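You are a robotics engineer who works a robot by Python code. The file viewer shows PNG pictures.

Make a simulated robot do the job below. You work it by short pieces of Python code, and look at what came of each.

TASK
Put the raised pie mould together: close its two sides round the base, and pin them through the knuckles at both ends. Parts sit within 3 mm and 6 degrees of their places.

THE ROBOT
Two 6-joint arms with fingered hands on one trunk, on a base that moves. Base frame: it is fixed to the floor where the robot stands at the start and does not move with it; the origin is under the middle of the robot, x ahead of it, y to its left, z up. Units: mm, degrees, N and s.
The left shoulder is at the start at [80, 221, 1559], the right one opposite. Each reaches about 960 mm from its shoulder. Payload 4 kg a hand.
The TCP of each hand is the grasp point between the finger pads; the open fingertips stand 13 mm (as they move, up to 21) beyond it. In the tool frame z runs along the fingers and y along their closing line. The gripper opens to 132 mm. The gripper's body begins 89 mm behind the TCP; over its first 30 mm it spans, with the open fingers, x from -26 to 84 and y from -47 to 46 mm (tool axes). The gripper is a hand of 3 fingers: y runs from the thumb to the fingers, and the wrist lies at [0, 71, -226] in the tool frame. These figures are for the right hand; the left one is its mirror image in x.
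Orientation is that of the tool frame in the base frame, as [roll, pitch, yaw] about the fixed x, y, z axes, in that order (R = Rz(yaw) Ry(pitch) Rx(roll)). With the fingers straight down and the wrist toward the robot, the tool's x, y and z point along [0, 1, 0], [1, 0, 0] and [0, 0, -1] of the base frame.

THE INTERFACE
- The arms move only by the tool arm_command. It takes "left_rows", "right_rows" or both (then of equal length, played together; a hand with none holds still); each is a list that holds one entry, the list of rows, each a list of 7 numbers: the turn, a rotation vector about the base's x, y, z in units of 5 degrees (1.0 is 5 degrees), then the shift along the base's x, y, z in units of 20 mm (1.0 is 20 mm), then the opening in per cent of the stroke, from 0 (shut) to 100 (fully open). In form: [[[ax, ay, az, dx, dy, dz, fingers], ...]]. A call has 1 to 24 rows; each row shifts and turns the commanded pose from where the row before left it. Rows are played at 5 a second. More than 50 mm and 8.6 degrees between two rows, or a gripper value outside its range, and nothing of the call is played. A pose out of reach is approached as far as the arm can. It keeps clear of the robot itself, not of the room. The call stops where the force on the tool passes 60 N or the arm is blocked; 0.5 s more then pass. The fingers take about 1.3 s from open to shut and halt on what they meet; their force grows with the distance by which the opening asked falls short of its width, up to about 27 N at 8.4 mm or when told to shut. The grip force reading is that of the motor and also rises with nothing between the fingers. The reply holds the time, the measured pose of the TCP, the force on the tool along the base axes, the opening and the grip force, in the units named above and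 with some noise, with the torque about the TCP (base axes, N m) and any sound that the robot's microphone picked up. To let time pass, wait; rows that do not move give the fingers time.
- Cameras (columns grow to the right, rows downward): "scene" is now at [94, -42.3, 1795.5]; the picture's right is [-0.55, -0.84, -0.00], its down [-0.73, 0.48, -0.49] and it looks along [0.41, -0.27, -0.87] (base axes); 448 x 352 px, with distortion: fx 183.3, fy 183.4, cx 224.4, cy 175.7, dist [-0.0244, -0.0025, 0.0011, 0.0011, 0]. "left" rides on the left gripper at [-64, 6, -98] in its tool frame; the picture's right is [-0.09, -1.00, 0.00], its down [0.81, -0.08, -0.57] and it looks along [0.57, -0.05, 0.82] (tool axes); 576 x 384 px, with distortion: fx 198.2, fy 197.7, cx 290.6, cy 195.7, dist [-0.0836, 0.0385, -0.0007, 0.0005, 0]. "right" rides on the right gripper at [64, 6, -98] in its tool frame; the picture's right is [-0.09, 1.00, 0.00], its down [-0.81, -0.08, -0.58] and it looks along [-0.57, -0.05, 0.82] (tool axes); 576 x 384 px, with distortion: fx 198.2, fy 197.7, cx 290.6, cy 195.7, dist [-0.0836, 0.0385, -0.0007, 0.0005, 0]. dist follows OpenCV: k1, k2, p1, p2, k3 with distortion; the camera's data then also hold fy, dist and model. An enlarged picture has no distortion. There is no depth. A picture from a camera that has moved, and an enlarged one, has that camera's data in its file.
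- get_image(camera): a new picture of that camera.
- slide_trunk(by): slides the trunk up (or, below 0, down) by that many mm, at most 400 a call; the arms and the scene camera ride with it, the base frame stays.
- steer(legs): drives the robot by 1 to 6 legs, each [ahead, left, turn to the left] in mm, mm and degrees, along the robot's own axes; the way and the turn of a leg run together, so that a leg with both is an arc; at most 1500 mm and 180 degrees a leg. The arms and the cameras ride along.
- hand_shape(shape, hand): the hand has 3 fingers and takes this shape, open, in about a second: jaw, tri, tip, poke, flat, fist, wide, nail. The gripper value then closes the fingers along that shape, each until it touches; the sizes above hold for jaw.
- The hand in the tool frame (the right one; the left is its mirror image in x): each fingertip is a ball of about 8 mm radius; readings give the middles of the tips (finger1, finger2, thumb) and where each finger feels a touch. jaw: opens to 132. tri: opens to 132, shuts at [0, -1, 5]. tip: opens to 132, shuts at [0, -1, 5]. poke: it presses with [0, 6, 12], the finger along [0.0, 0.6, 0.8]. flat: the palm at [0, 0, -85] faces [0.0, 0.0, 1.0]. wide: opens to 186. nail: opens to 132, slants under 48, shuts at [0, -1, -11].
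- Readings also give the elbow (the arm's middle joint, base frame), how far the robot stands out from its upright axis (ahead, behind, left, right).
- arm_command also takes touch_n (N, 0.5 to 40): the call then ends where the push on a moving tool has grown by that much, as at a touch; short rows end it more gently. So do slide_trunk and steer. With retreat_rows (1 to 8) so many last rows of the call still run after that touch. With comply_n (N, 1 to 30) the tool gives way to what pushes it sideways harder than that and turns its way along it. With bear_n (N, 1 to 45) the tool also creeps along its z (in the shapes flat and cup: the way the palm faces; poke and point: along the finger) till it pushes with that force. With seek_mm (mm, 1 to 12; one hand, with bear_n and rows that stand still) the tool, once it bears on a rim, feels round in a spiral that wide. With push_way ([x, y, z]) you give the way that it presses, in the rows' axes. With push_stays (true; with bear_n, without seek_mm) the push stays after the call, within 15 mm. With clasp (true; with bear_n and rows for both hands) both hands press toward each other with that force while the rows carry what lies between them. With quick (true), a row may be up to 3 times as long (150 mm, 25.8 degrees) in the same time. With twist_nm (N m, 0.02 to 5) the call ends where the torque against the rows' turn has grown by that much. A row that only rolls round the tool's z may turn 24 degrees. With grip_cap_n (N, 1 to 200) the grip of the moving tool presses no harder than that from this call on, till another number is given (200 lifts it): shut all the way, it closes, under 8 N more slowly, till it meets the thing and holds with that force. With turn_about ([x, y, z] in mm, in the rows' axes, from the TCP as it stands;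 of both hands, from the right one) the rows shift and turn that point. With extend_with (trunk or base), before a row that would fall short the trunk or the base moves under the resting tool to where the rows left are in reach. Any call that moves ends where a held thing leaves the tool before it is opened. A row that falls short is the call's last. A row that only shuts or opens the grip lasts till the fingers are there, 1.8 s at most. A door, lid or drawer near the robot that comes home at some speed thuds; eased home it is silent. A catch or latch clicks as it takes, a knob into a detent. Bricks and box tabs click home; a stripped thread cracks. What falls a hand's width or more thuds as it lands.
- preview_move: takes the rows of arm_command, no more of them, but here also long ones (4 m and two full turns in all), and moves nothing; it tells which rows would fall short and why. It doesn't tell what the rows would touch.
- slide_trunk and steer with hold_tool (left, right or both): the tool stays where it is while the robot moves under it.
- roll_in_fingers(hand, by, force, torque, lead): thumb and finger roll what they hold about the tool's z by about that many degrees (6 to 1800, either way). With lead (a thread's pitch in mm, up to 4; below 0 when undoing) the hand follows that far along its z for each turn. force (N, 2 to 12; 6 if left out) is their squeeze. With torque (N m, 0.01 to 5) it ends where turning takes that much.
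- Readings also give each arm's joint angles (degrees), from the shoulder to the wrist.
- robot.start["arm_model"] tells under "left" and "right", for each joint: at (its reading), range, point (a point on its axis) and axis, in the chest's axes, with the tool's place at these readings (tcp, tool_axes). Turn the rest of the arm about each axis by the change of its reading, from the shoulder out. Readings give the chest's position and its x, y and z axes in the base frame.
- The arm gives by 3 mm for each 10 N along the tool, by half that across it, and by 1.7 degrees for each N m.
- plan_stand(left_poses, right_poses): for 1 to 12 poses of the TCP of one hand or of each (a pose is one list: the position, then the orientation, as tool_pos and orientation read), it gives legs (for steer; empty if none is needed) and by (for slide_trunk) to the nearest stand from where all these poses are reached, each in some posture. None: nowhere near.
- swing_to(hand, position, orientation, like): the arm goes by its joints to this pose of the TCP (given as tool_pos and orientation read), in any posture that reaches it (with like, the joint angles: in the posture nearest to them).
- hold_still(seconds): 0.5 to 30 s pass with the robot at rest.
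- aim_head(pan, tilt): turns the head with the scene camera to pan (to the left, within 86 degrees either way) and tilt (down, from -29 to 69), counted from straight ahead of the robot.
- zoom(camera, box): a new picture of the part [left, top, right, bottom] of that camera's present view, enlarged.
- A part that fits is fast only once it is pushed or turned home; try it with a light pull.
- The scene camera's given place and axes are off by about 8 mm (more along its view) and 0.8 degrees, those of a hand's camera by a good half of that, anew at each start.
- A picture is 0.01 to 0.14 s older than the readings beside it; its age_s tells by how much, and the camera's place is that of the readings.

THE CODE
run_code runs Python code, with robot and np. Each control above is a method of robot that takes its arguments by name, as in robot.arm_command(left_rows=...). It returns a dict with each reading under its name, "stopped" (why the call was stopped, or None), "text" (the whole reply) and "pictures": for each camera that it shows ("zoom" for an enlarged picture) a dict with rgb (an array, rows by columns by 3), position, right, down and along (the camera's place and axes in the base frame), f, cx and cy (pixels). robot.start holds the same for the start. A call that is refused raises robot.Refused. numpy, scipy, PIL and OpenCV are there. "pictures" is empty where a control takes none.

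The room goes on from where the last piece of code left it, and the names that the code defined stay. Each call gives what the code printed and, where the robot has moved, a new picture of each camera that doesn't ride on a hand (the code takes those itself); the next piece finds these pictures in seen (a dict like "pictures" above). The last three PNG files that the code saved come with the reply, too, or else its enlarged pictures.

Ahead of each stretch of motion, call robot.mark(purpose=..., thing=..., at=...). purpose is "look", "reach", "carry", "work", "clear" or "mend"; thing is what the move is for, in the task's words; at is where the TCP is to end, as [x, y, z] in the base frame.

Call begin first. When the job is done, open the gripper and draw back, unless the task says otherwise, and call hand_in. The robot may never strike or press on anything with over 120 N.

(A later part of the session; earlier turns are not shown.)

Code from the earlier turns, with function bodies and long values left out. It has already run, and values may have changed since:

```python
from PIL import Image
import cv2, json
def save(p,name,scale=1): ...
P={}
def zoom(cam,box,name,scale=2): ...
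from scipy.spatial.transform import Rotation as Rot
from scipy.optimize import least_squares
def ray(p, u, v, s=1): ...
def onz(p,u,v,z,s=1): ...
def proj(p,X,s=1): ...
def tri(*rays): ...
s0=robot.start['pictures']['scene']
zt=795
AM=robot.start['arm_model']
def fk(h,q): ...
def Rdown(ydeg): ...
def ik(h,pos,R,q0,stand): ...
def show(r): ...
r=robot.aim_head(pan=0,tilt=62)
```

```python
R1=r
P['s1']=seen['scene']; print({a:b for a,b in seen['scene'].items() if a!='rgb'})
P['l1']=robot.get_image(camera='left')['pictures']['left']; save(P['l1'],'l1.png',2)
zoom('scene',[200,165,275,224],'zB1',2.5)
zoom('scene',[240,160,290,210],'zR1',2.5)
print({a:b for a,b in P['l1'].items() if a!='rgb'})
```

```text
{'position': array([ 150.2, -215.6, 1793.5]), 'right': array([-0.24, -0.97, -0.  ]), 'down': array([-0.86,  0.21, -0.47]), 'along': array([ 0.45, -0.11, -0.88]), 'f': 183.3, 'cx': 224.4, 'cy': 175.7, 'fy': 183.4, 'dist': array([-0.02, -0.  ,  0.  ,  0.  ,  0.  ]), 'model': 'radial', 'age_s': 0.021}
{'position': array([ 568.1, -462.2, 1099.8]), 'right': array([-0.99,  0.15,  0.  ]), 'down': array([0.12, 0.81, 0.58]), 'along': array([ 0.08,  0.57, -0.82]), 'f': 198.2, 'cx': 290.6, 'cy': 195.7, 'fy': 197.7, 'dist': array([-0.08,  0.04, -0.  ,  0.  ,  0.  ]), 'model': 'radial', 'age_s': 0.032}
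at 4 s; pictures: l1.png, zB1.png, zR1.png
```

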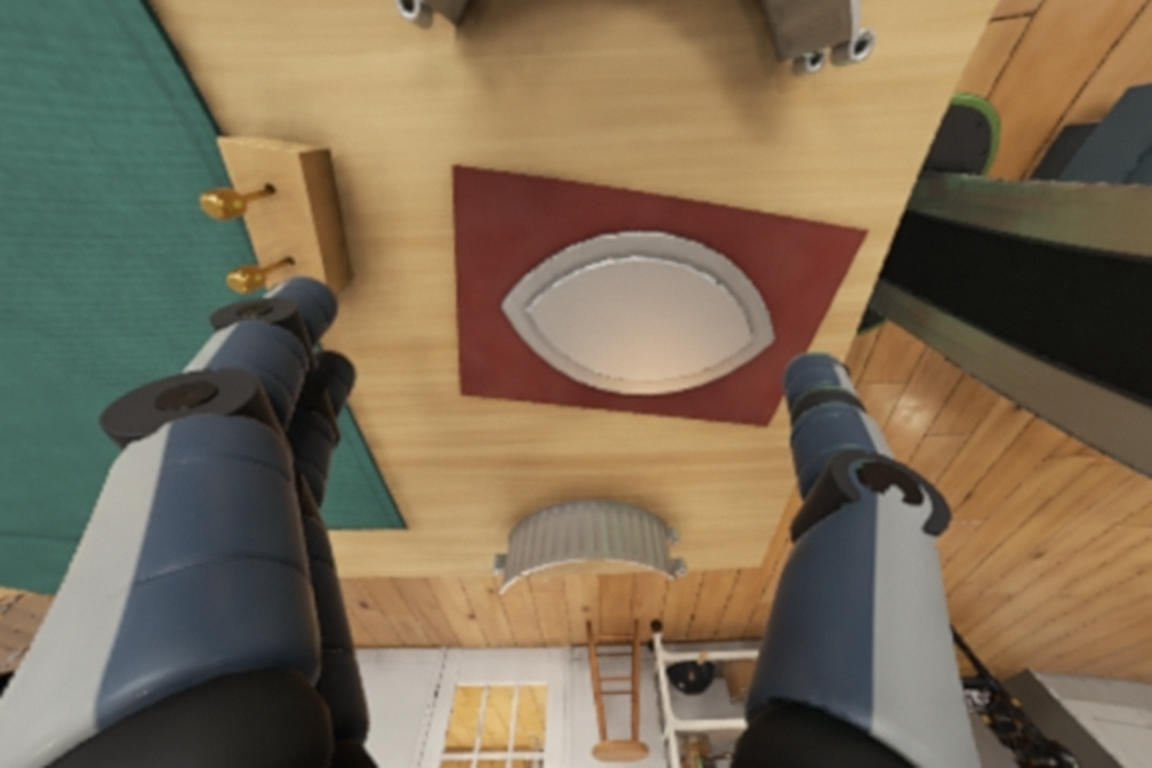

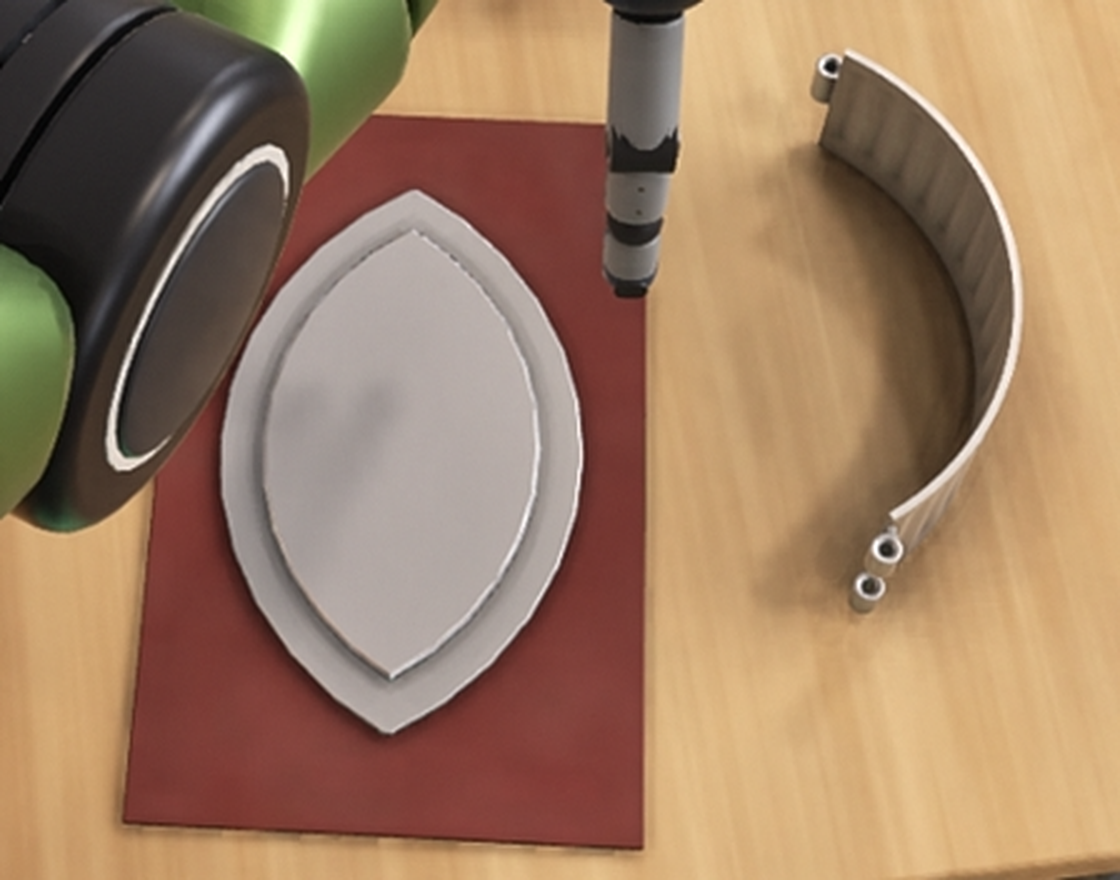

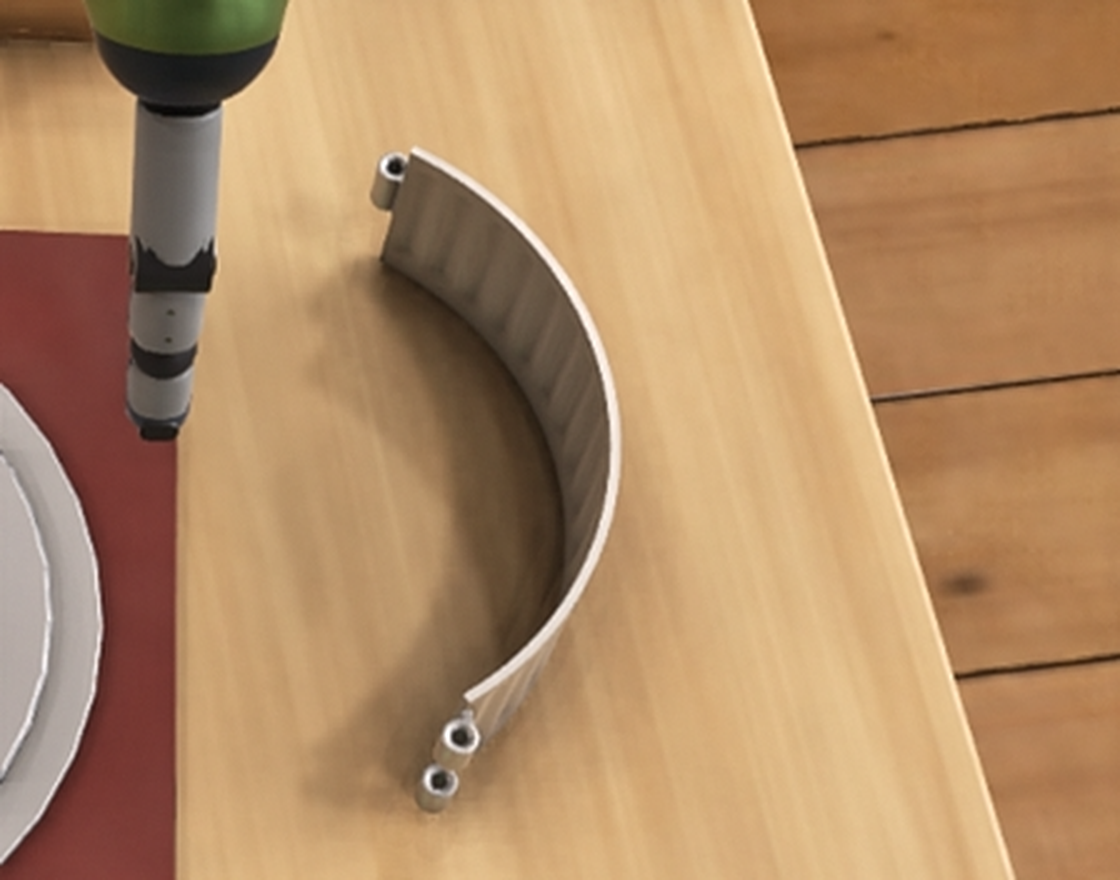

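```python
zoom('left',[215,70,440,220],'zl_base',2)
zoom('left',[85,55,190,160],'zl_pins',2)
zoom('left',[242,238,350,310],'zl_side',2)
```

```text
at 4 s; pictures: zl_base.png, zl_pins.png, zl_side.png
```

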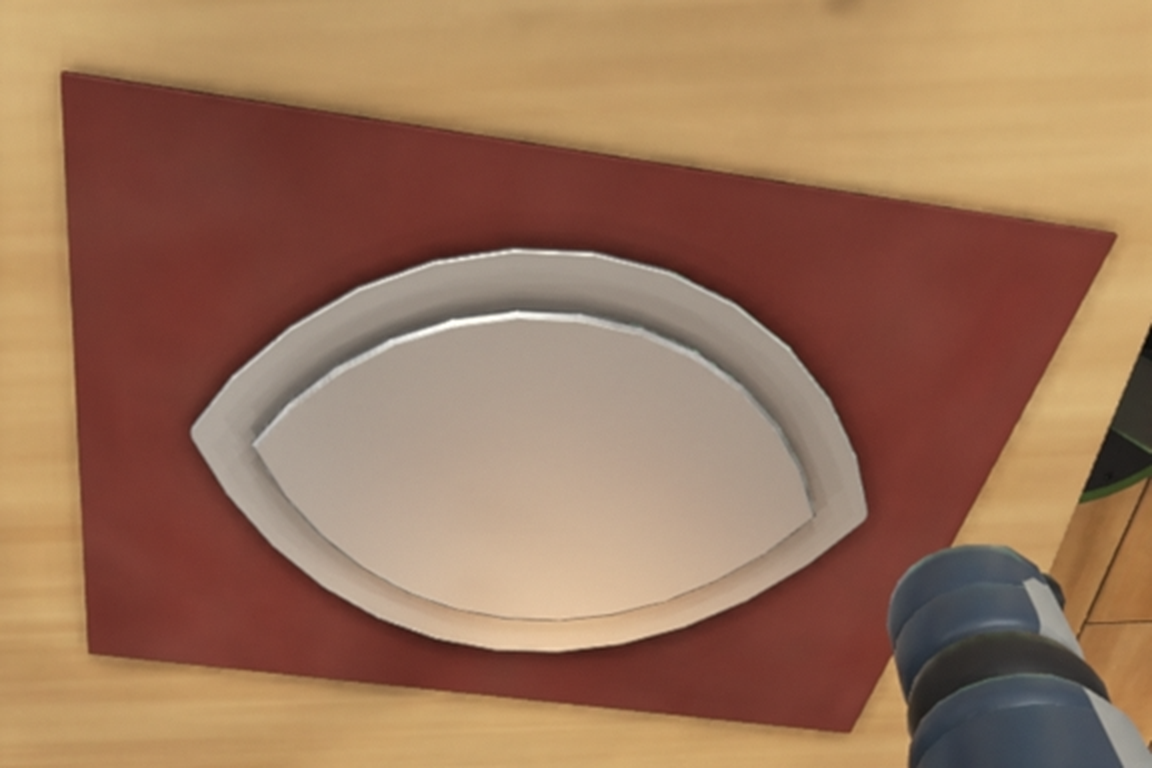

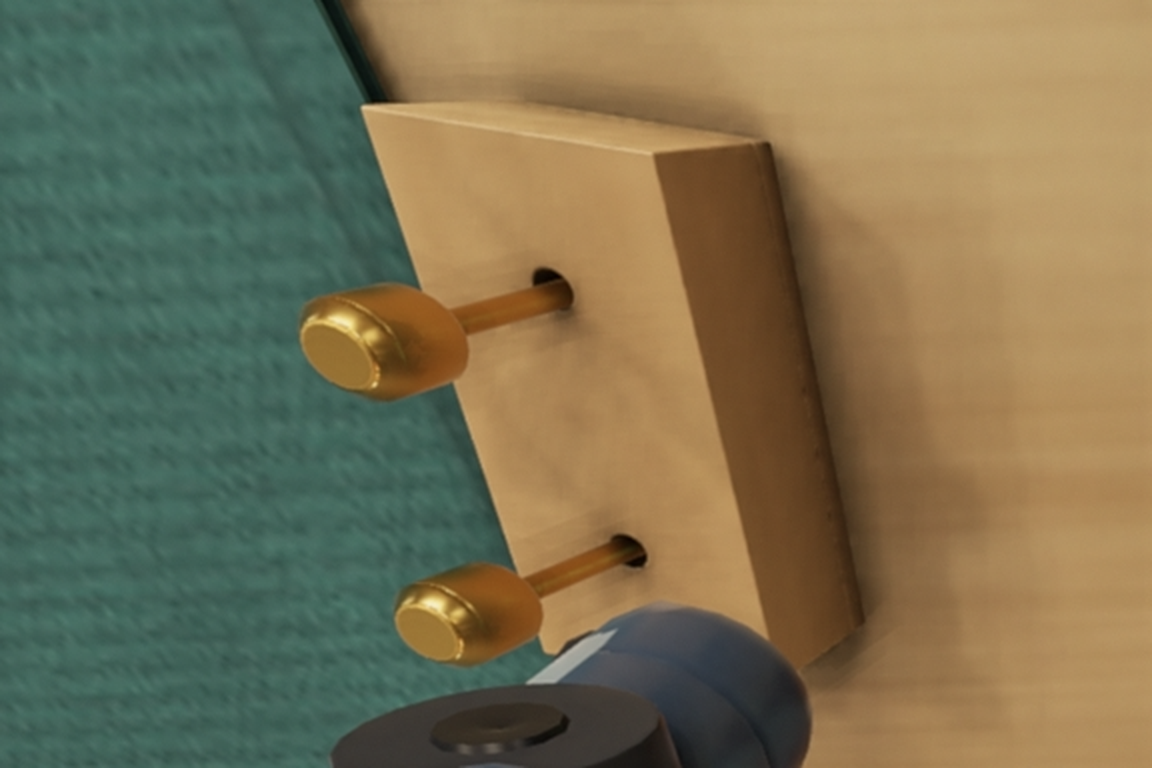

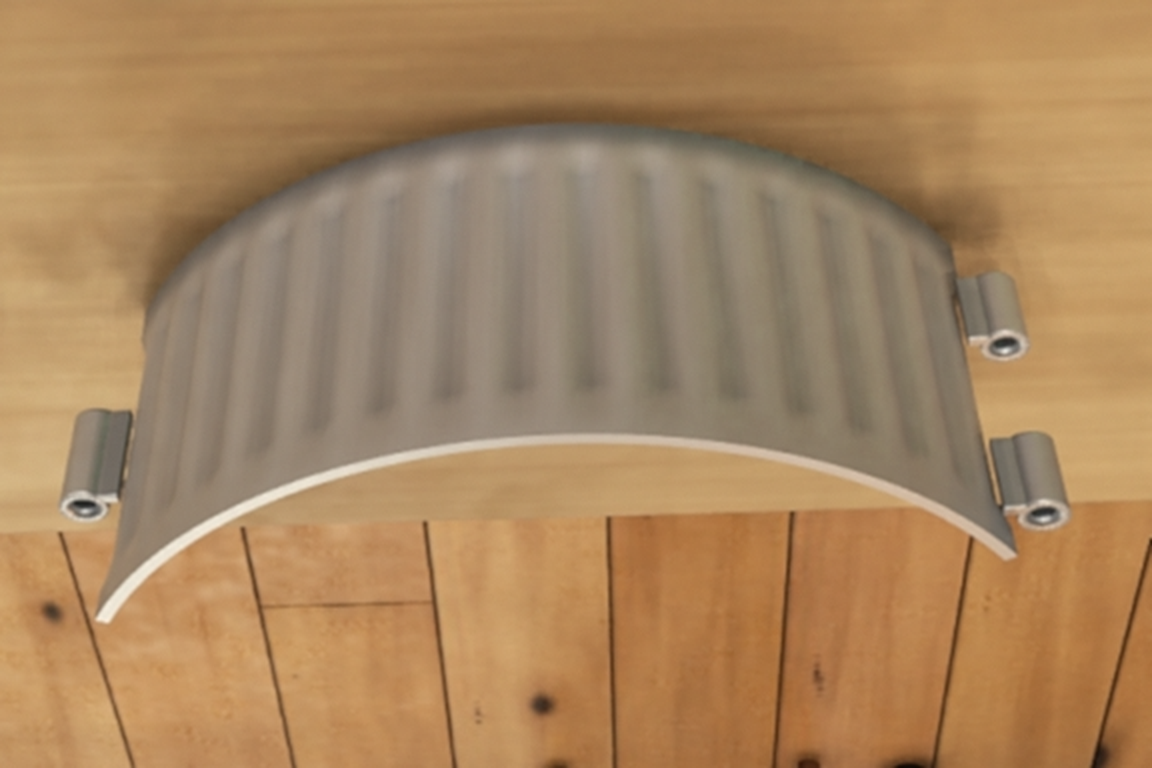

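```python
zoom('left',[360,0,456,64],'zl_Rn',2)
zoom('left',[170,0,266,64],'zl_Rf',2)
zoom('left',[242,105,395,207],'zl_base2',2)
```

```text
at 4 s; pictures: zl_Rn.png, zl_Rf.png, zl_base2.png
```

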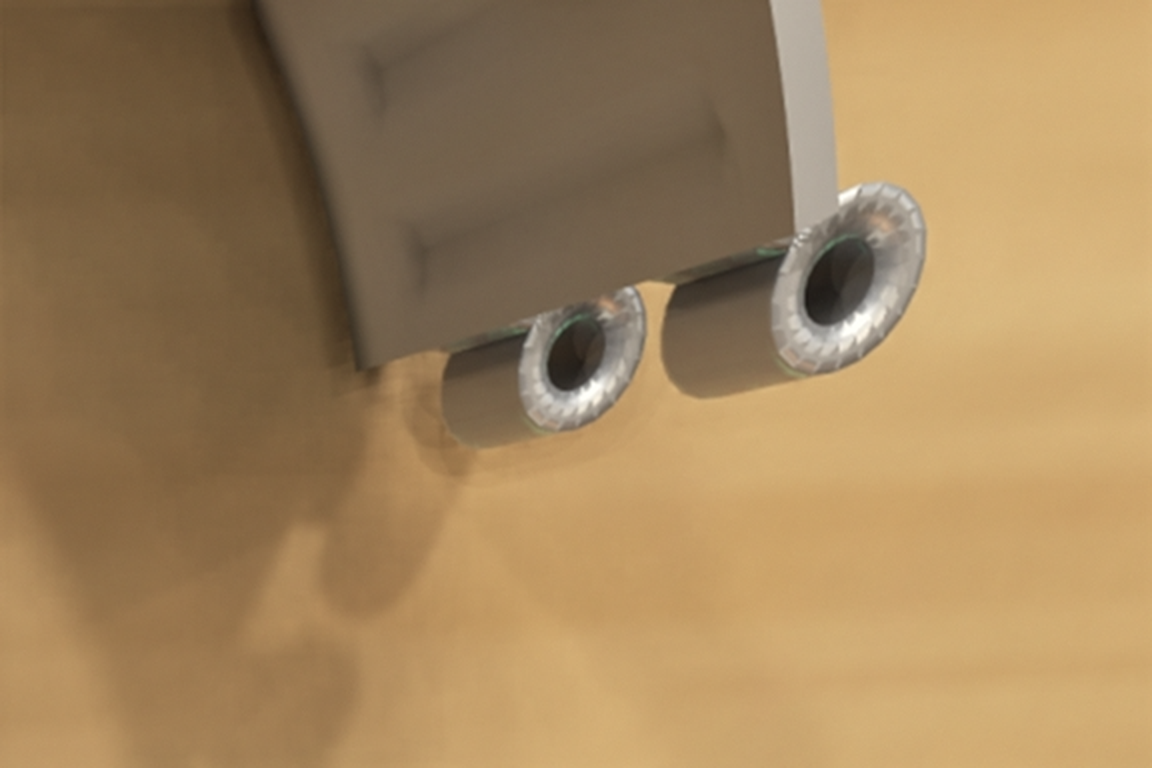

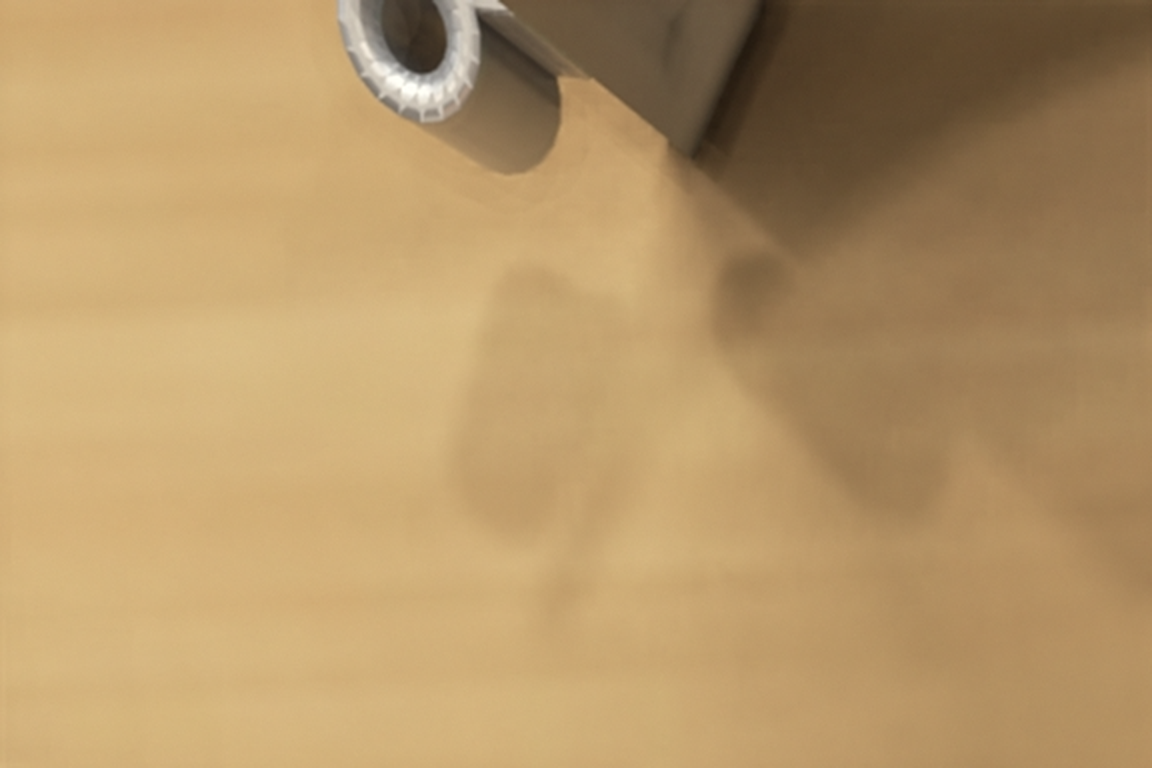

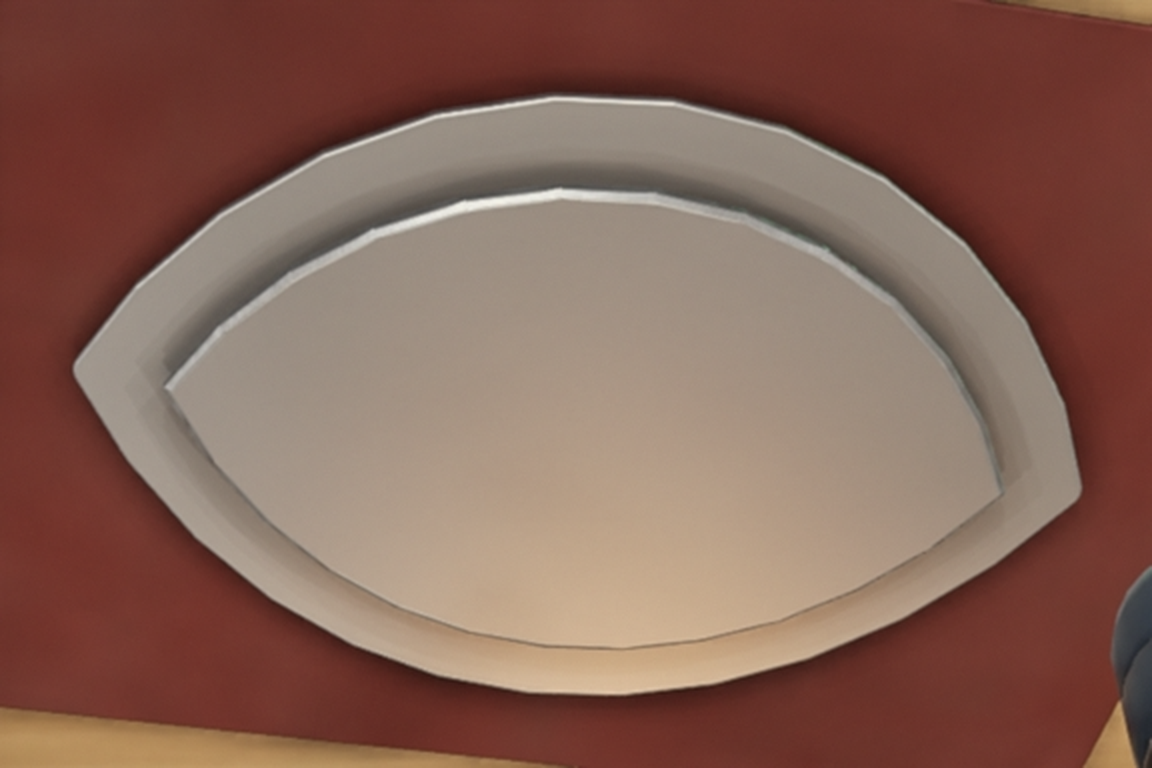

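```python
SC={}  # scale of each saved picture
VIEW={} # picture -> (camera, view id)
for k in ['zR','zB','zL','zP','zT','zT2']: SC[k]=2.5; VIEW[k]=('scene','s0')
for k in ['zB1','zR1']: SC[k]=2.5; VIEW[k]=('scene','s1')
for k in ['l0','zl1','zl2']: SC[k]=2; VIEW[k]=('left','l0')
for k in ['l1','zl_base','zl_pins','zl_side','zl_Rn','zl_Rf','zl_base2']: SC[k]=2; VIEW[k]=('left','l1')
SC['r0']=2; VIEW['r0']=('right','r0')
OBS=[]
def add(pic,sig=2.0,**kw):
    for n,uv in kw.items(): OBS.append((pic,n,np.array(uv,float),sig))
add('zR',R_s=(308,226),R_ft=(331,199),R_fb=(313,329),R_nt=(563,664),R_u=(566,703),R_l=(548,763))
add('zB',m_fl=(213,181),m_fr=(661,71),m_nr=(906,723),m_nl=(403,863),b_f=(481,227),b_n=(613,641),f_f=(466,192),f_n=(629,696))
add('zL',L_u=(518,730),L_l=(547,778),L_nt=(504,690),L_fb=(310,311))
add('zP',3,k_nl=(381,553),k_nr=(761,466),k_fr=(709,323),kb_nl=(386,645),kb_nr=(758,561),h_l=(451,457),h_r=(639,414),p_l=(443,308),p_r=(626,277))
add('zB1',m_nl=(123,822),m_nr=(643,848),b_f=(414,230),b_n=(392,677),f_f=(415,190),f_n=(388,734))
add('zR1',R_s=(393,166),R_ft=(415,152),R_fb=(381,261),R_nt=(467,697),R_u=(461,736),R_l=(439,779))
add('zl2',3,L_u=(595,575),L_l=(553,437),L_nt=(526,592)); add('zl1',4,L_fb=(258,383)); add('l0',1.5,m_nl=(829,66),t_l=(733,417))
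add('zT',t_l=(175,714)); add('zT2',t_r=(732,762)); add('r0',t_r=(745,246)); add('l1',t_l=(760,567))
add('zl_base',m_fr=(62,71),m_nr=(1117,234),m_nl=(851,732),m_fl=(89,653))
add('zl_base2',3,b_f=(168,386),b_n=(1001,492),f_f=(74,369),f_n=(1081,492))
add('zl_pins',3,k_fr=(361,105),k_nr=(654,154),kb_nr=(770,143),kb_nl=(864,621),h_r=(552,289),h_l=(629,551),p_r=(338,353),p_l=(428,634))
add('zl_side',L_s=(85,505),L_u=(1044,513),L_l=(1004,345),L_ft=(103,620),L_nt=(1011,556))
add('zl_Rn',4,R_u=(848,278),R_l=(582,358),R_nt=(816,222),R_nb=(360,370)); add('zl_Rf',8,R_s=(409,22),R_fb=(693,157))
def Rz(d): return Rot.from_euler('z',d,degrees=True).as_matrix()
par0=dict(zt=795,mt=2,ft=3,bt=6,bx=529,by=-323,ba=-17,bl=92,fl=113,a=102,ex=93,ey=2,ix=92,iy=1,H=75,h1=23,h2=44,h3=65,Rx=528,Ry=-502,Ra=-14,Lx=620,Ly=-48,La=-3,kh=38,ph=90)
def model_pt(n,p):
    if n[:2] in('R_','L_'):
        s=n[0]; loc=dict(s=(p['a'],0,p['h2']),u=(-p['a'],0,p['h3']),l=(-p['a'],0,p['h1']),ft=(p['ex'],-p['ey'],p['H']),nt=(-p['ex'],-p['ey'],p['H']),fb=(p['ix'],-p['iy'],0),nb=(-p['ix'],-p['iy'],0))[n[2:]]
        return Rz(p[s+'a'])@np.array(loc,float)+[p[s+'x'],p[s+'y'],p['zt']]
    if n[:2] in('b_','f_'):
        sg=1 if n[2]=='f' else -1
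        L=p['bl'] if n[0]=='b' else p['fl']; z=p['zt']+p['mt']+p['ft']+(p['bt'] if n[0]=='b' else 0)
        return Rz(p['ba'])@np.array([sg*L,0,0])+[p['bx'],p['by'],z]
    z=dict(m=p['zt']+p['mt'],k=p['zt']+p['kh'],h=p['zt']+p['kh'],kb=p['zt'],p=p['zt']+p['ph'],t=p['zt'])[n.split('_')[0]]
    b=n.replace('kb_','k_')
    return np.array([p[b+'X'],p[b+'Y'],z])
for pic,n,uv,sg in OBS:
    if n[:2] in('R_','L_','b_','f_'): continue
    b=n.replace('kb_','k_')
    if b+'X' not in par0:
        X=onz(P[pic],*uv,810,SC[pic]); par0[b+'X']=X[0]; par0[b+'Y']=X[1]
def camfix(p,mount,jit=None):
    M=np.array([p['right'],p['down'],p['along']]).T
    U,_,Vt=np.linalg.svd(M); M=U@Vt
    q=dict(p); pos=np.array(p['position'])+M@mount[:3]; M=M@Rot.from_rotvec(np.radians(mount[3:])).as_matrix()
    if jit is not None: pos=pos+jit[:3]; M=Rot.from_rotvec(np.radians(jit[3:])).as_matrix()@M
    q['position']=pos; q['right'],q['down'],q['along']=M.T
    return q
def bundle(par0,extra=None):
    views=sorted({VIEW[o[0]][1] for o in OBS}); keys=list(par0)
    x0=np.r_[[par0[k] for k in keys],np.zeros(18+6*len(views))]
    def unpack(x):
        p=dict(zip(keys,x)); n=len(keys)
        mo=dict(zip(['scene','left','right'],x[n:n+18].reshape(3,6))); ji=dict(zip(views,x[n+18:].reshape(-1,6)))
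        return p,mo,ji
    def f(x):
        p,mo,ji=unpack(x); cams={}; res=[]
        for pic,n,uv,sg in OBS:
            if pic not in cams: cams[pic]=camfix(P[pic],mo[VIEW[pic][0]],ji[VIEW[pic][1]])
            res+=list((proj(cams[pic],model_pt(n,p),SC[pic])[0]-uv)/sg)
        res+=list(mo['scene']/[4,4,8,.5,.5,.5])+list(mo['left']/[3,3,4,.35,.35,.35])+list(mo['right']/[3,3,4,.35,.35,.35])
        for v in views: res+=list(ji[v]/[.7,.7,.7,.08,.08,.08])
        res+=[(p['mt']-2)/1]
        if extra: res+=list(extra(p,mo,ji))
        return np.array(res)
    s=least_squares(f,x0,loss='soft_l1',f_scale=2)
    cov=np.linalg.pinv(s.jac.T@s.jac); sd=unpack(np.sqrt(np.diag(cov)))
    return unpack(s.x),sd,s
(par,MO,JI),sd,s=bundle(par0)
print({k:(round(v,1),round(sd[0][k],1)) for k,v in par.items()})
print(MO,sd[1]);print(JI)
for i,o in enumerate(OBS):
    e=s.fun[2*i:2*i+2]*o[3]
    if np.linalg.norm(e)>2*o[3]: print(o[:2],e)
print(np.sqrt(np.mean(s.fun**2)))
```

```text
{'zt': (np.float64(800.5), np.float64(3.8)), 'mt': (np.float64(1.7), np.float64(0.7)), 'ft': (np.float64(4.4), np.float64(0.9)), 'bt': (np.float64(4.3), np.float64(1.0)), 'bx': (np.float64(536.1), np.float64(2.5)), 'by': (np.float64(-315.7), np.float64(2.3)), 'ba': (np.float64(-16.9), np.float64(0.2)), 'bl': (np.float64(92.5), np.float64(0.5)), 'fl': (np.float64(112.9), np.float64(0.6)), 'a': (np.float64(104.6), np.float64(0.5)), 'ex': (np.float64(95.6), np.float64(0.5)), 'ey': (np.float64(1.4), np.float64(0.2)), 'ix': (np.float64(94.7), np.float64(0.6)), 'iy': (np.float64(0.7), np.float64(0.3)), 'H': (np.float64(74.8), np.float64(0.9)), 'h1': (np.float64(25.5), np.float64(0.9)), 'h2': (np.float64(47.9), np.float64(0.9)), 'h3': (np.float64(65.5), np.float64(0.9)), 'Rx': (np.float64(535.5), np.float64(2.6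)), 'Ry': (np.float64(-492.5), np.float64(2.3)), 'Ra': (np.float64(-13.7), np.float64(0.2)), 'Lx': (np.float64(623.5), np.float64(2.9)), 'Ly': (np.float64(-43.9), np.float64(2.7)), 'La': (np.float64(-2.1), np.float64(0.3)), 'kh': (np.float64(34.9), np.float64(0.7)), 'ph': (np.float64(82.9), np.float64(1.4)), 'm_flX': (np.float64(706.7), np.float64(3.1)), 'm_flY': (np.float64(-267.7), np.float64(2.7)), 'm_frX': (np.float64(651.9), np.float64(2.9)), 'm_frY': (np.float64(-449.0), np.float64(2.5)), 'm_nrX': (np.float64(365.9), np.float64(2.3)), 'm_nrY': (np.float64(-362.5), np.float64(2.1)), 'm_nlX': (np.float64(420.6), np.float64(2.4)), 'm_nlY': (np.float64(-181.3), np.float64(2.2)), 'k_nlX': (np.float64(755.7), np.float64(3.3)), 'k_nlY': (np.float64(-387.0), np.float64(2.7)), 'k_nrX': (np.float64(729.1), np.float64(3.2)), 'k_nrY': (np.float64(-471.9), np.float64(2.7)), 'k_frX': (np.float64(770.6), np.float64(3.4)), 'k_frY': (np.float64(-485.2), np.float64(2.8)), 'h_lX': (np.float64(770.0), np.float64(3.4)), 'h_lY': (np.float64(-414.8), np.float64(2.7)), 'h_rX': (np.float64(757.0), np.float64(3.3)), 'h_rY': (np.float64(-456.9), np.float64(2.7)), 'p_lX': (np.float64(771.7), np.float64(3.3)), 'p_lY': (np.float64(-416.1), np.float64(2.7)), 'p_rX': (np.float64(757.0), np.float64(3.3)), 'p_rY': (np.float64(-454.6), np.float64(2.7)), 't_lX': (np.float64(396.8), np.float64(2.9)), 't_lY': (np.float64(85.0), np.float64(3.0)), 't_rX': (np.float64(310.5), np.float64(2.5)), 't_rY': (np.float64(-632.5), np.float64(2.4))}
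{'scene': array([-3.05, -1.83, -0.2 ,  0.08, -0.32,  0.06]), 'left': array([ 2.38,  0.75,  3.44,  0.15, -0.02,  0.49]), 'right': array([ 0.78,  0.78, -0.07, -0.04,  0.04,  0.03])} {'scene': array([3.06, 2.77, 3.9 , 0.13, 0.18, 0.19]), 'left': array([2.57, 2.53, 3.12, 0.1 , 0.17, 0.18]), 'right': array([2.44, 2.43, 3.66, 0.33, 0.33, 0.35])}
{'l0': array([-0.37,  0.08,  0.14,  0.01,  0.03, -0.  ]), 'l1': array([ 0.23, -0.06, -0.19, -0.03, -0.02, -0.02]), 'r0': array([ 0.04, -0.04,  0.03, -0.  , -0.  , -0.  ]), 's0': array([ 0.19,  0.07,  0.1 ,  0.02, -0.02,  0.02]), 's1': array([-0.09, -0.05, -0.07, -0.02,  0.01, -0.01])}
0.3817913545799767
at 4 s; pictures: none, as the robot has not moved
```

```python
def cam(pic): return camfix(P[pic],MO[VIEW[pic][0]],JI.get(VIEW[pic][1]))
def circle(c,r,n=48):
    t=np.linspace(0,2*np.pi,n); return np.array(c)+np.c_[r*np.cos(t),r*np.sin(t),0*t]
def overlay(pic,curves,name,c=None,crop=None,up=1):
    s=SC[pic]*up; c=c or cam(pic)
    im=np.array(Image.fromarray(P[pic]['rgb'].astype(np.uint8)).resize((int(P[pic]['rgb'].shape[1]*s),int(P[pic]['rgb'].shape[0]*s)),Image.LANCZOS))
    for cv in curves:
        col=(255,0,0)
        if isinstance(cv,tuple): cv,col=cv
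        uv=proj(c,cv,s)
        if not np.all(np.abs(uv)<1e5): continue
        if len(uv)==1: cv2.circle(im,tuple(int(round(x)) for x in uv[0]),2,col,-1)
        else: cv2.polylines(im,[np.round(uv*16).astype(np.int32)],False,col,1,cv2.LINE_AA,4)
    if crop is not None: im=im[int(crop[1]*up):int(crop[3]*up),int(crop[0]*up):int(crop[2]*up)]
    Image.fromarray(im).save(name)
def arc(ex,ey,sag,z,n=60):
    h=sag-ey; R=(ex*ex+h*h)/(2*h); t=np.linspace(-1,1,n)*np.arcsin(ex/R)
    return np.c_[R*np.sin(t),-sag+R-R*np.cos(t),z+0*t]
G=dict(sag=55.0,th=3.0,kr=6.0,k=[(10,25.5),(28,48),(50,65.5)])
def side_curves(R,t,p=None):
    p=p or par; cs=[]
    for z in (p['H'],0):
        cs+=[arc(p['ex']-1.3,p['ey']-0.75,G['sag'],z),arc(p['ex']+1.3,p['ey']+0.75,G['sag']+G['th'],z)]
    for sg,(z0,z1) in zip((-1,1,-1),G['k']):
        cs+=[circle((sg*p['a'],0,z0),G['kr']),circle((sg*p['a'],0,z1),G['kr'])]
    return [c@R.T+t for c in cs]
overlay('zl_side',side_curves(Rz(par['La']),[par['Lx'],par['Ly'],par['zt']]),'o1.png')
overlay('zl1',side_curves(Rz(par['La']),[par['Lx'],par['Ly'],par['zt']]),'o2.png')
overlay('zl_Rn',side_curves(Rz(par['Ra']),[par['Rx'],par['Ry'],par['zt']]),'o3.png')
```

```text
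at 4 s; pictures: o1.png, o2.png, o3.png
```

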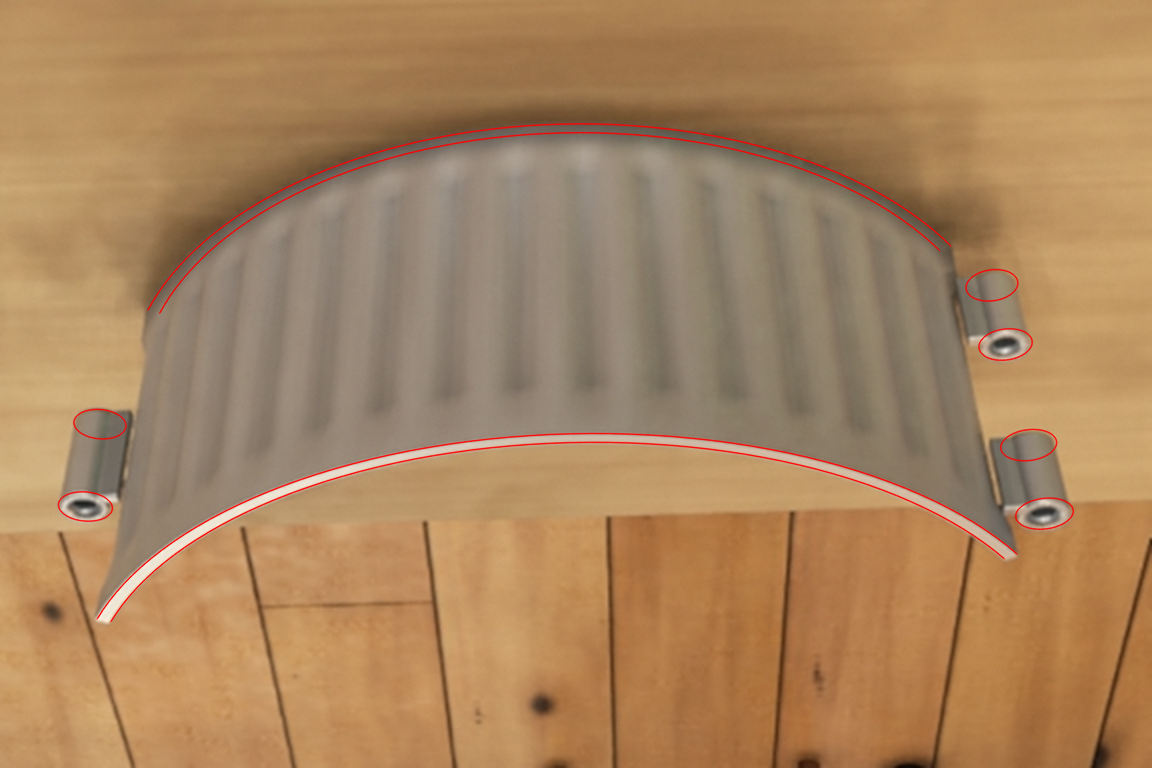

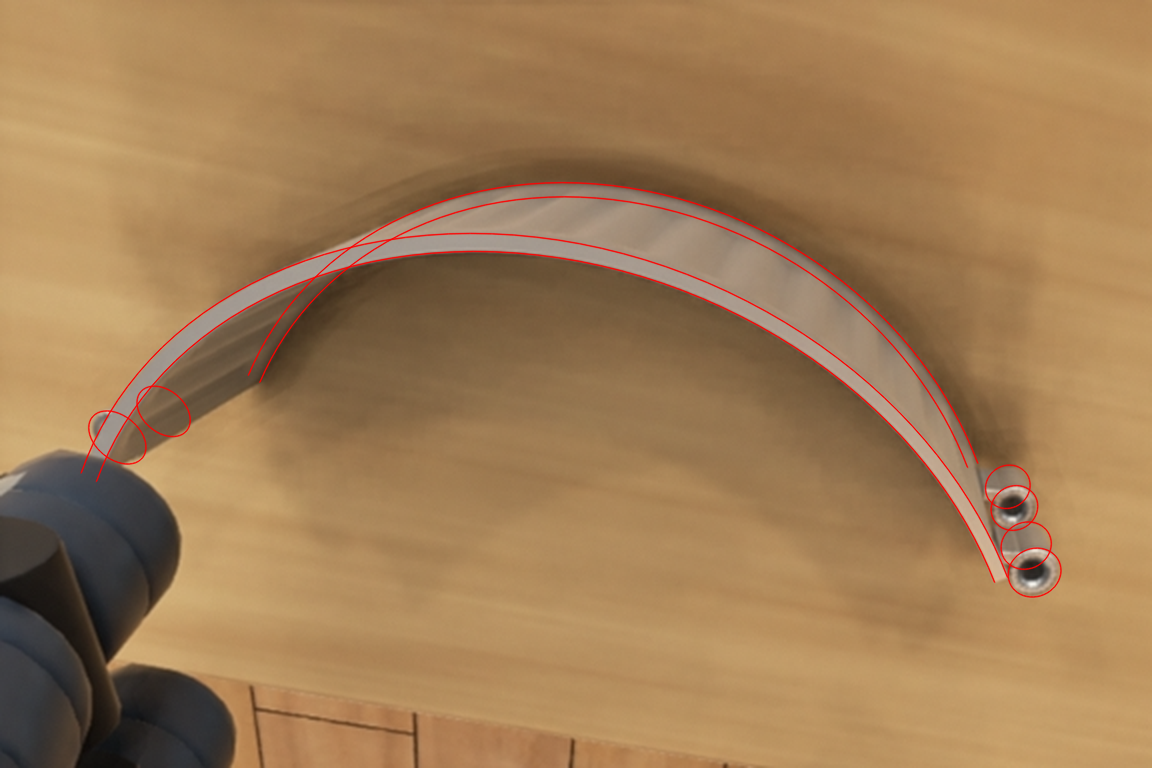

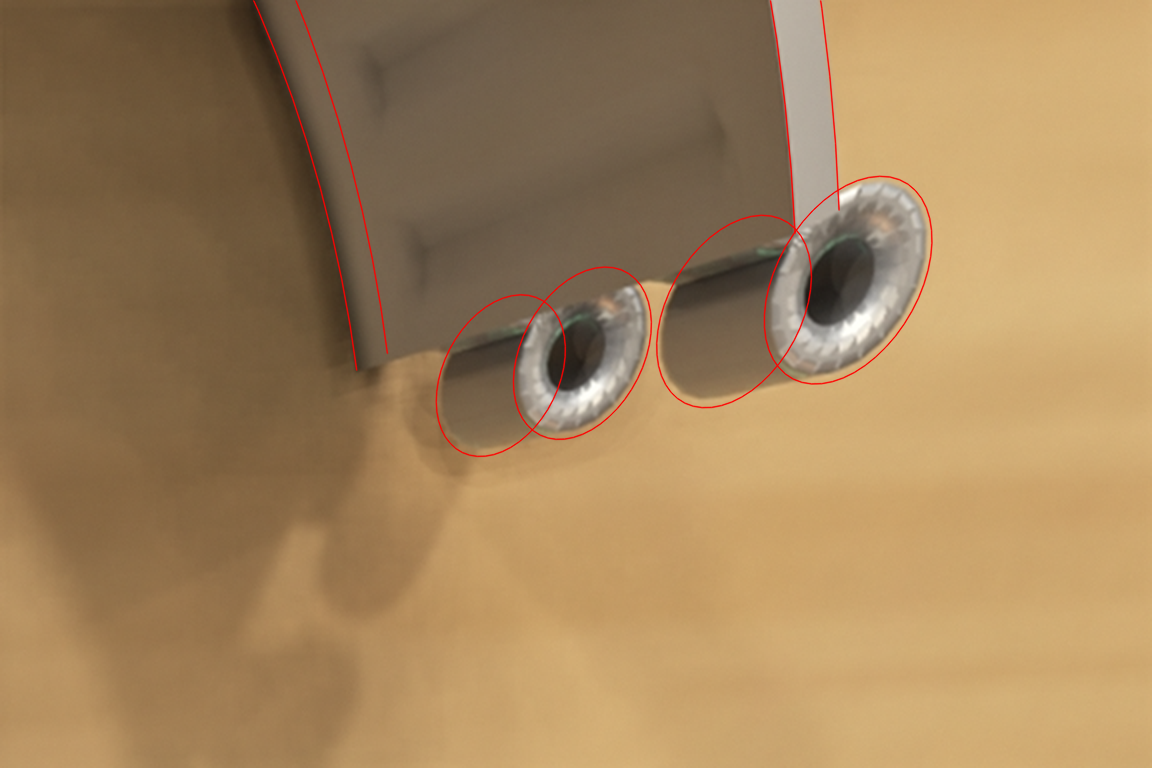

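```python
G['kr']=5.5
def base_curves(p=None,bw=54,fw=69):
    p=p or par; cs=[]; z=p['zt']+p['mt']+p['ft']
    for sg in (1,-1):
        cs+=[arc(p['bl'],0,bw,z+p['bt'])*[1,sg,1],arc(p['fl']+1,0,fw,z)*[1,sg,1]]
    return [c@Rz(p['ba']).T+[p['bx'],p['by'],0] for c in cs]
overlay('zl_base2',base_curves(),'o1.png')
def Rof(r,h): return Rot.from_euler('xyz',r[h+'_orientation'],degrees=True).as_matrix()
def sphere_outline(c,X,r):
    d=X-c['position']; D=np.linalg.norm(d); d=d/D
    a=np.cross(d,[0.3,0.5,0.8]);a/=np.linalg.norm(a);b=np.cross(d,a);t=np.linspace(0,2*np.pi,60)
    return X-d*r*r/D+r*np.sqrt(1-r*r/D/D)*(np.outer(np.cos(t),a)+np.outer(np.sin(t),b))
def Z(camn,box,name,view,scale=2):
    zoom(camn,box,name,scale); SC[name]=scale; VIEW[name]=(camn,view)
Z('left',[120,110,440,250],'zl_tips','l1'); Z('right',[140,120,460,250],'zr_tips','r1')
for pic,h,o in (('zl_tips','left','o2.png'),('zr_tips','right','o3.png')):
    c=camfix(P[pic],MO[h]); c0=camfix(P[pic],np.zeros(6))
    tips=[np.array(R1[h+'_tool_pos'])+Rof(R1,h)@np.array(t) for t in R1[h+'_fingertips']]
    print(h,Rof(R1,h).T@(P[pic]['position']-np.array(R1[h+'_tool_pos'])), (Rof(R1,h).T@np.array([P[pic][k] for k in('right','down','along')]).T).T.round(4).tolist())
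    overlay(pic,[sphere_outline(c,t,8) for t in tips],o,c=c)
```

```text
left [-65.57   6.42 -96.83] [[-0.0934, -0.9956, -0.0018], [0.8138, -0.0752, -0.5764], [0.5737, -0.0553, 0.8172]]
right [ 63.13   5.02 -99.99] [[-0.0929, 0.9957, 0.0008], [-0.8143, -0.0755, -0.5754], [-0.5729, -0.0542, 0.8179]]
at 4 s; pictures: zr_tips.png, o2.png, o3.png
```

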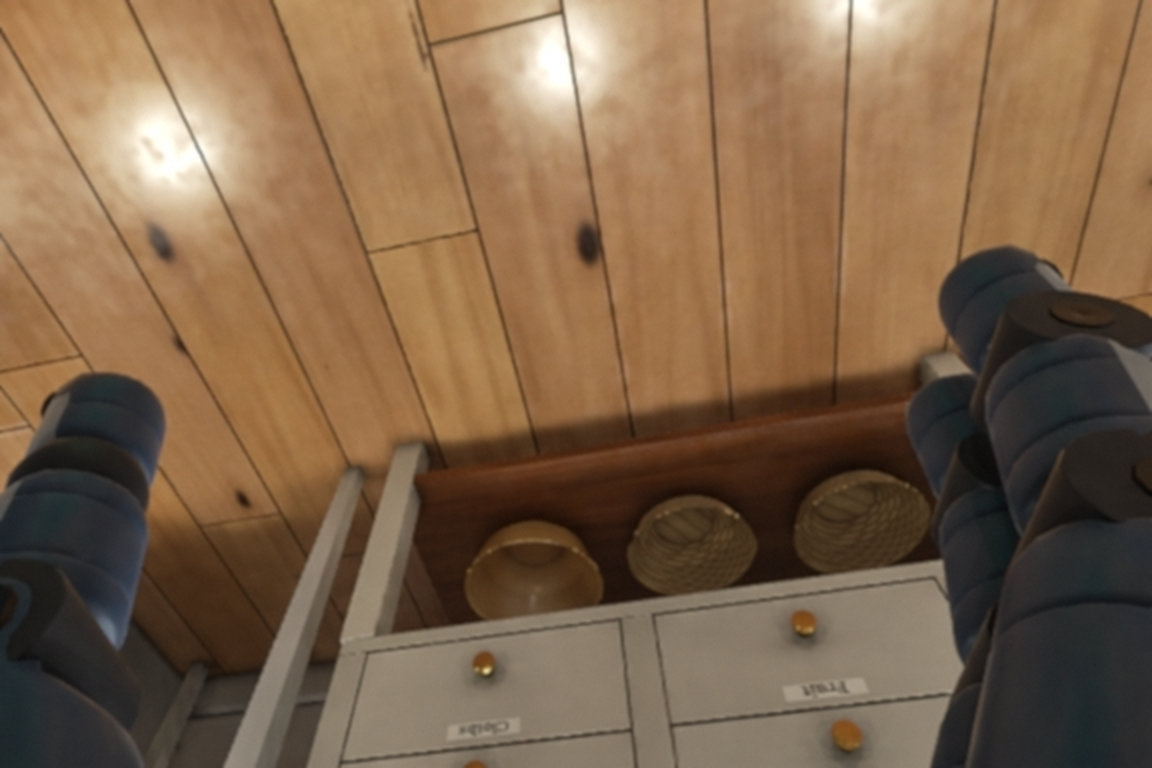

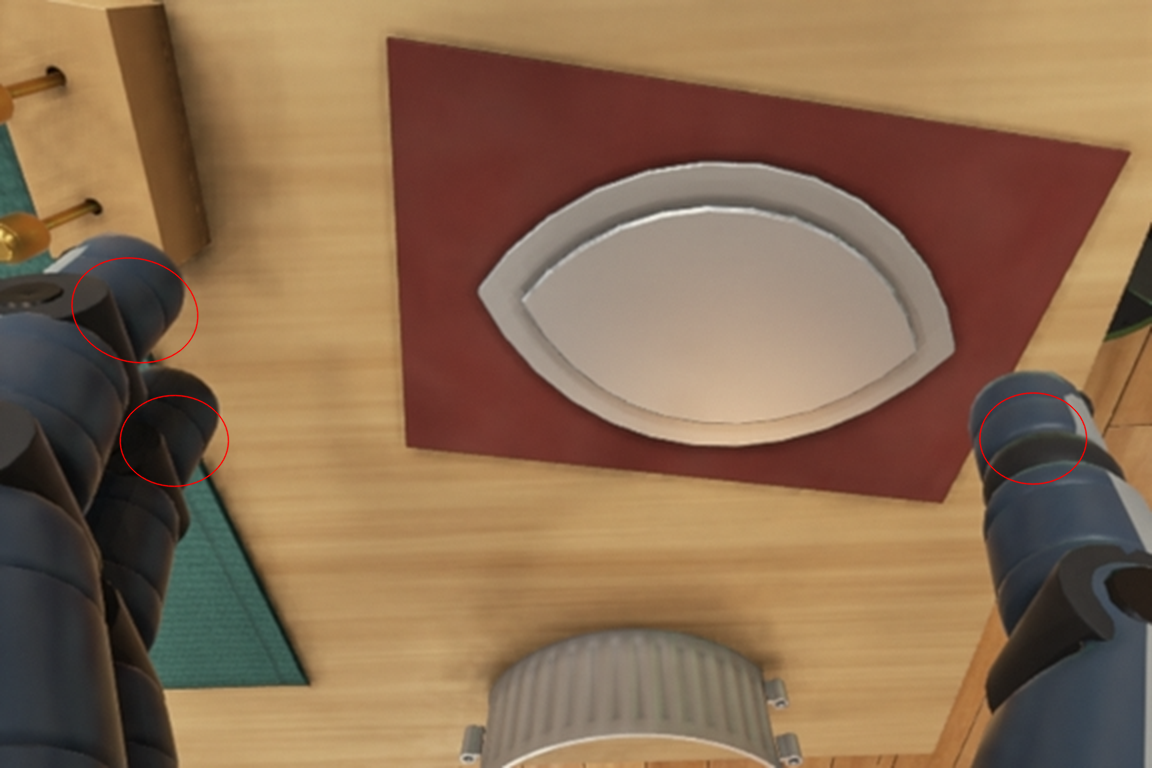

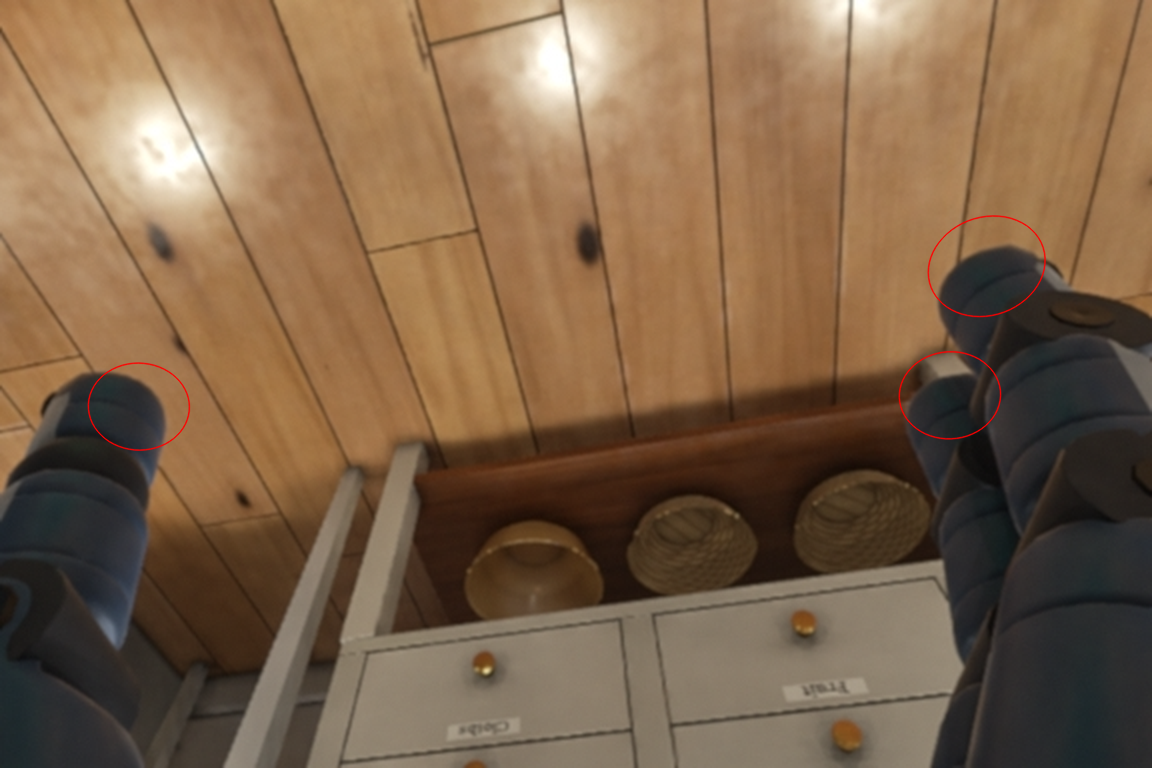

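```python
for i in range(4):
    g=robot.get_image(camera='left'); 
    print(list(g.keys()) if i==0 else '', g.get('t'), g.get('left_tool_pos'), g.get('left_orientation'), g['pictures']['left']['position'], g['pictures']['left']['along'].tolist())
print(g['text'])
for pic,h in (('zl_tips','left'),('zr_tips','right')):
    print(R1[h+'_fingertips'], P[pic]['f'])
```

```text
['stopped', 'text', 'taken', 'pictures'] None None None [ 568.1 -462.2 1099.8] [0.0831, 0.5719, -0.8161]
 None None None [ 568.1 -462.2 1099.8] [0.0831, 0.5719, -0.8161]
 None None None [ 568.1 -462.2 1099.8] [0.0831, 0.5719, -0.8161]
 None None None [ 568.1 -462.2 1099.8] [0.0831, 0.5719, -0.8161]
taken
[[-12.5, 73.7, 4.8], [12.3, 74.6, 4.7], [-1.2, -75.5, 3.7]] 341.3
[[12.4, 73.6, 5.5], [-12.5, 73.7, 5.2], [-0.4, -74.6, 4.1]] 341.5
at 4 s; pictures: none, as the robot has not moved
```

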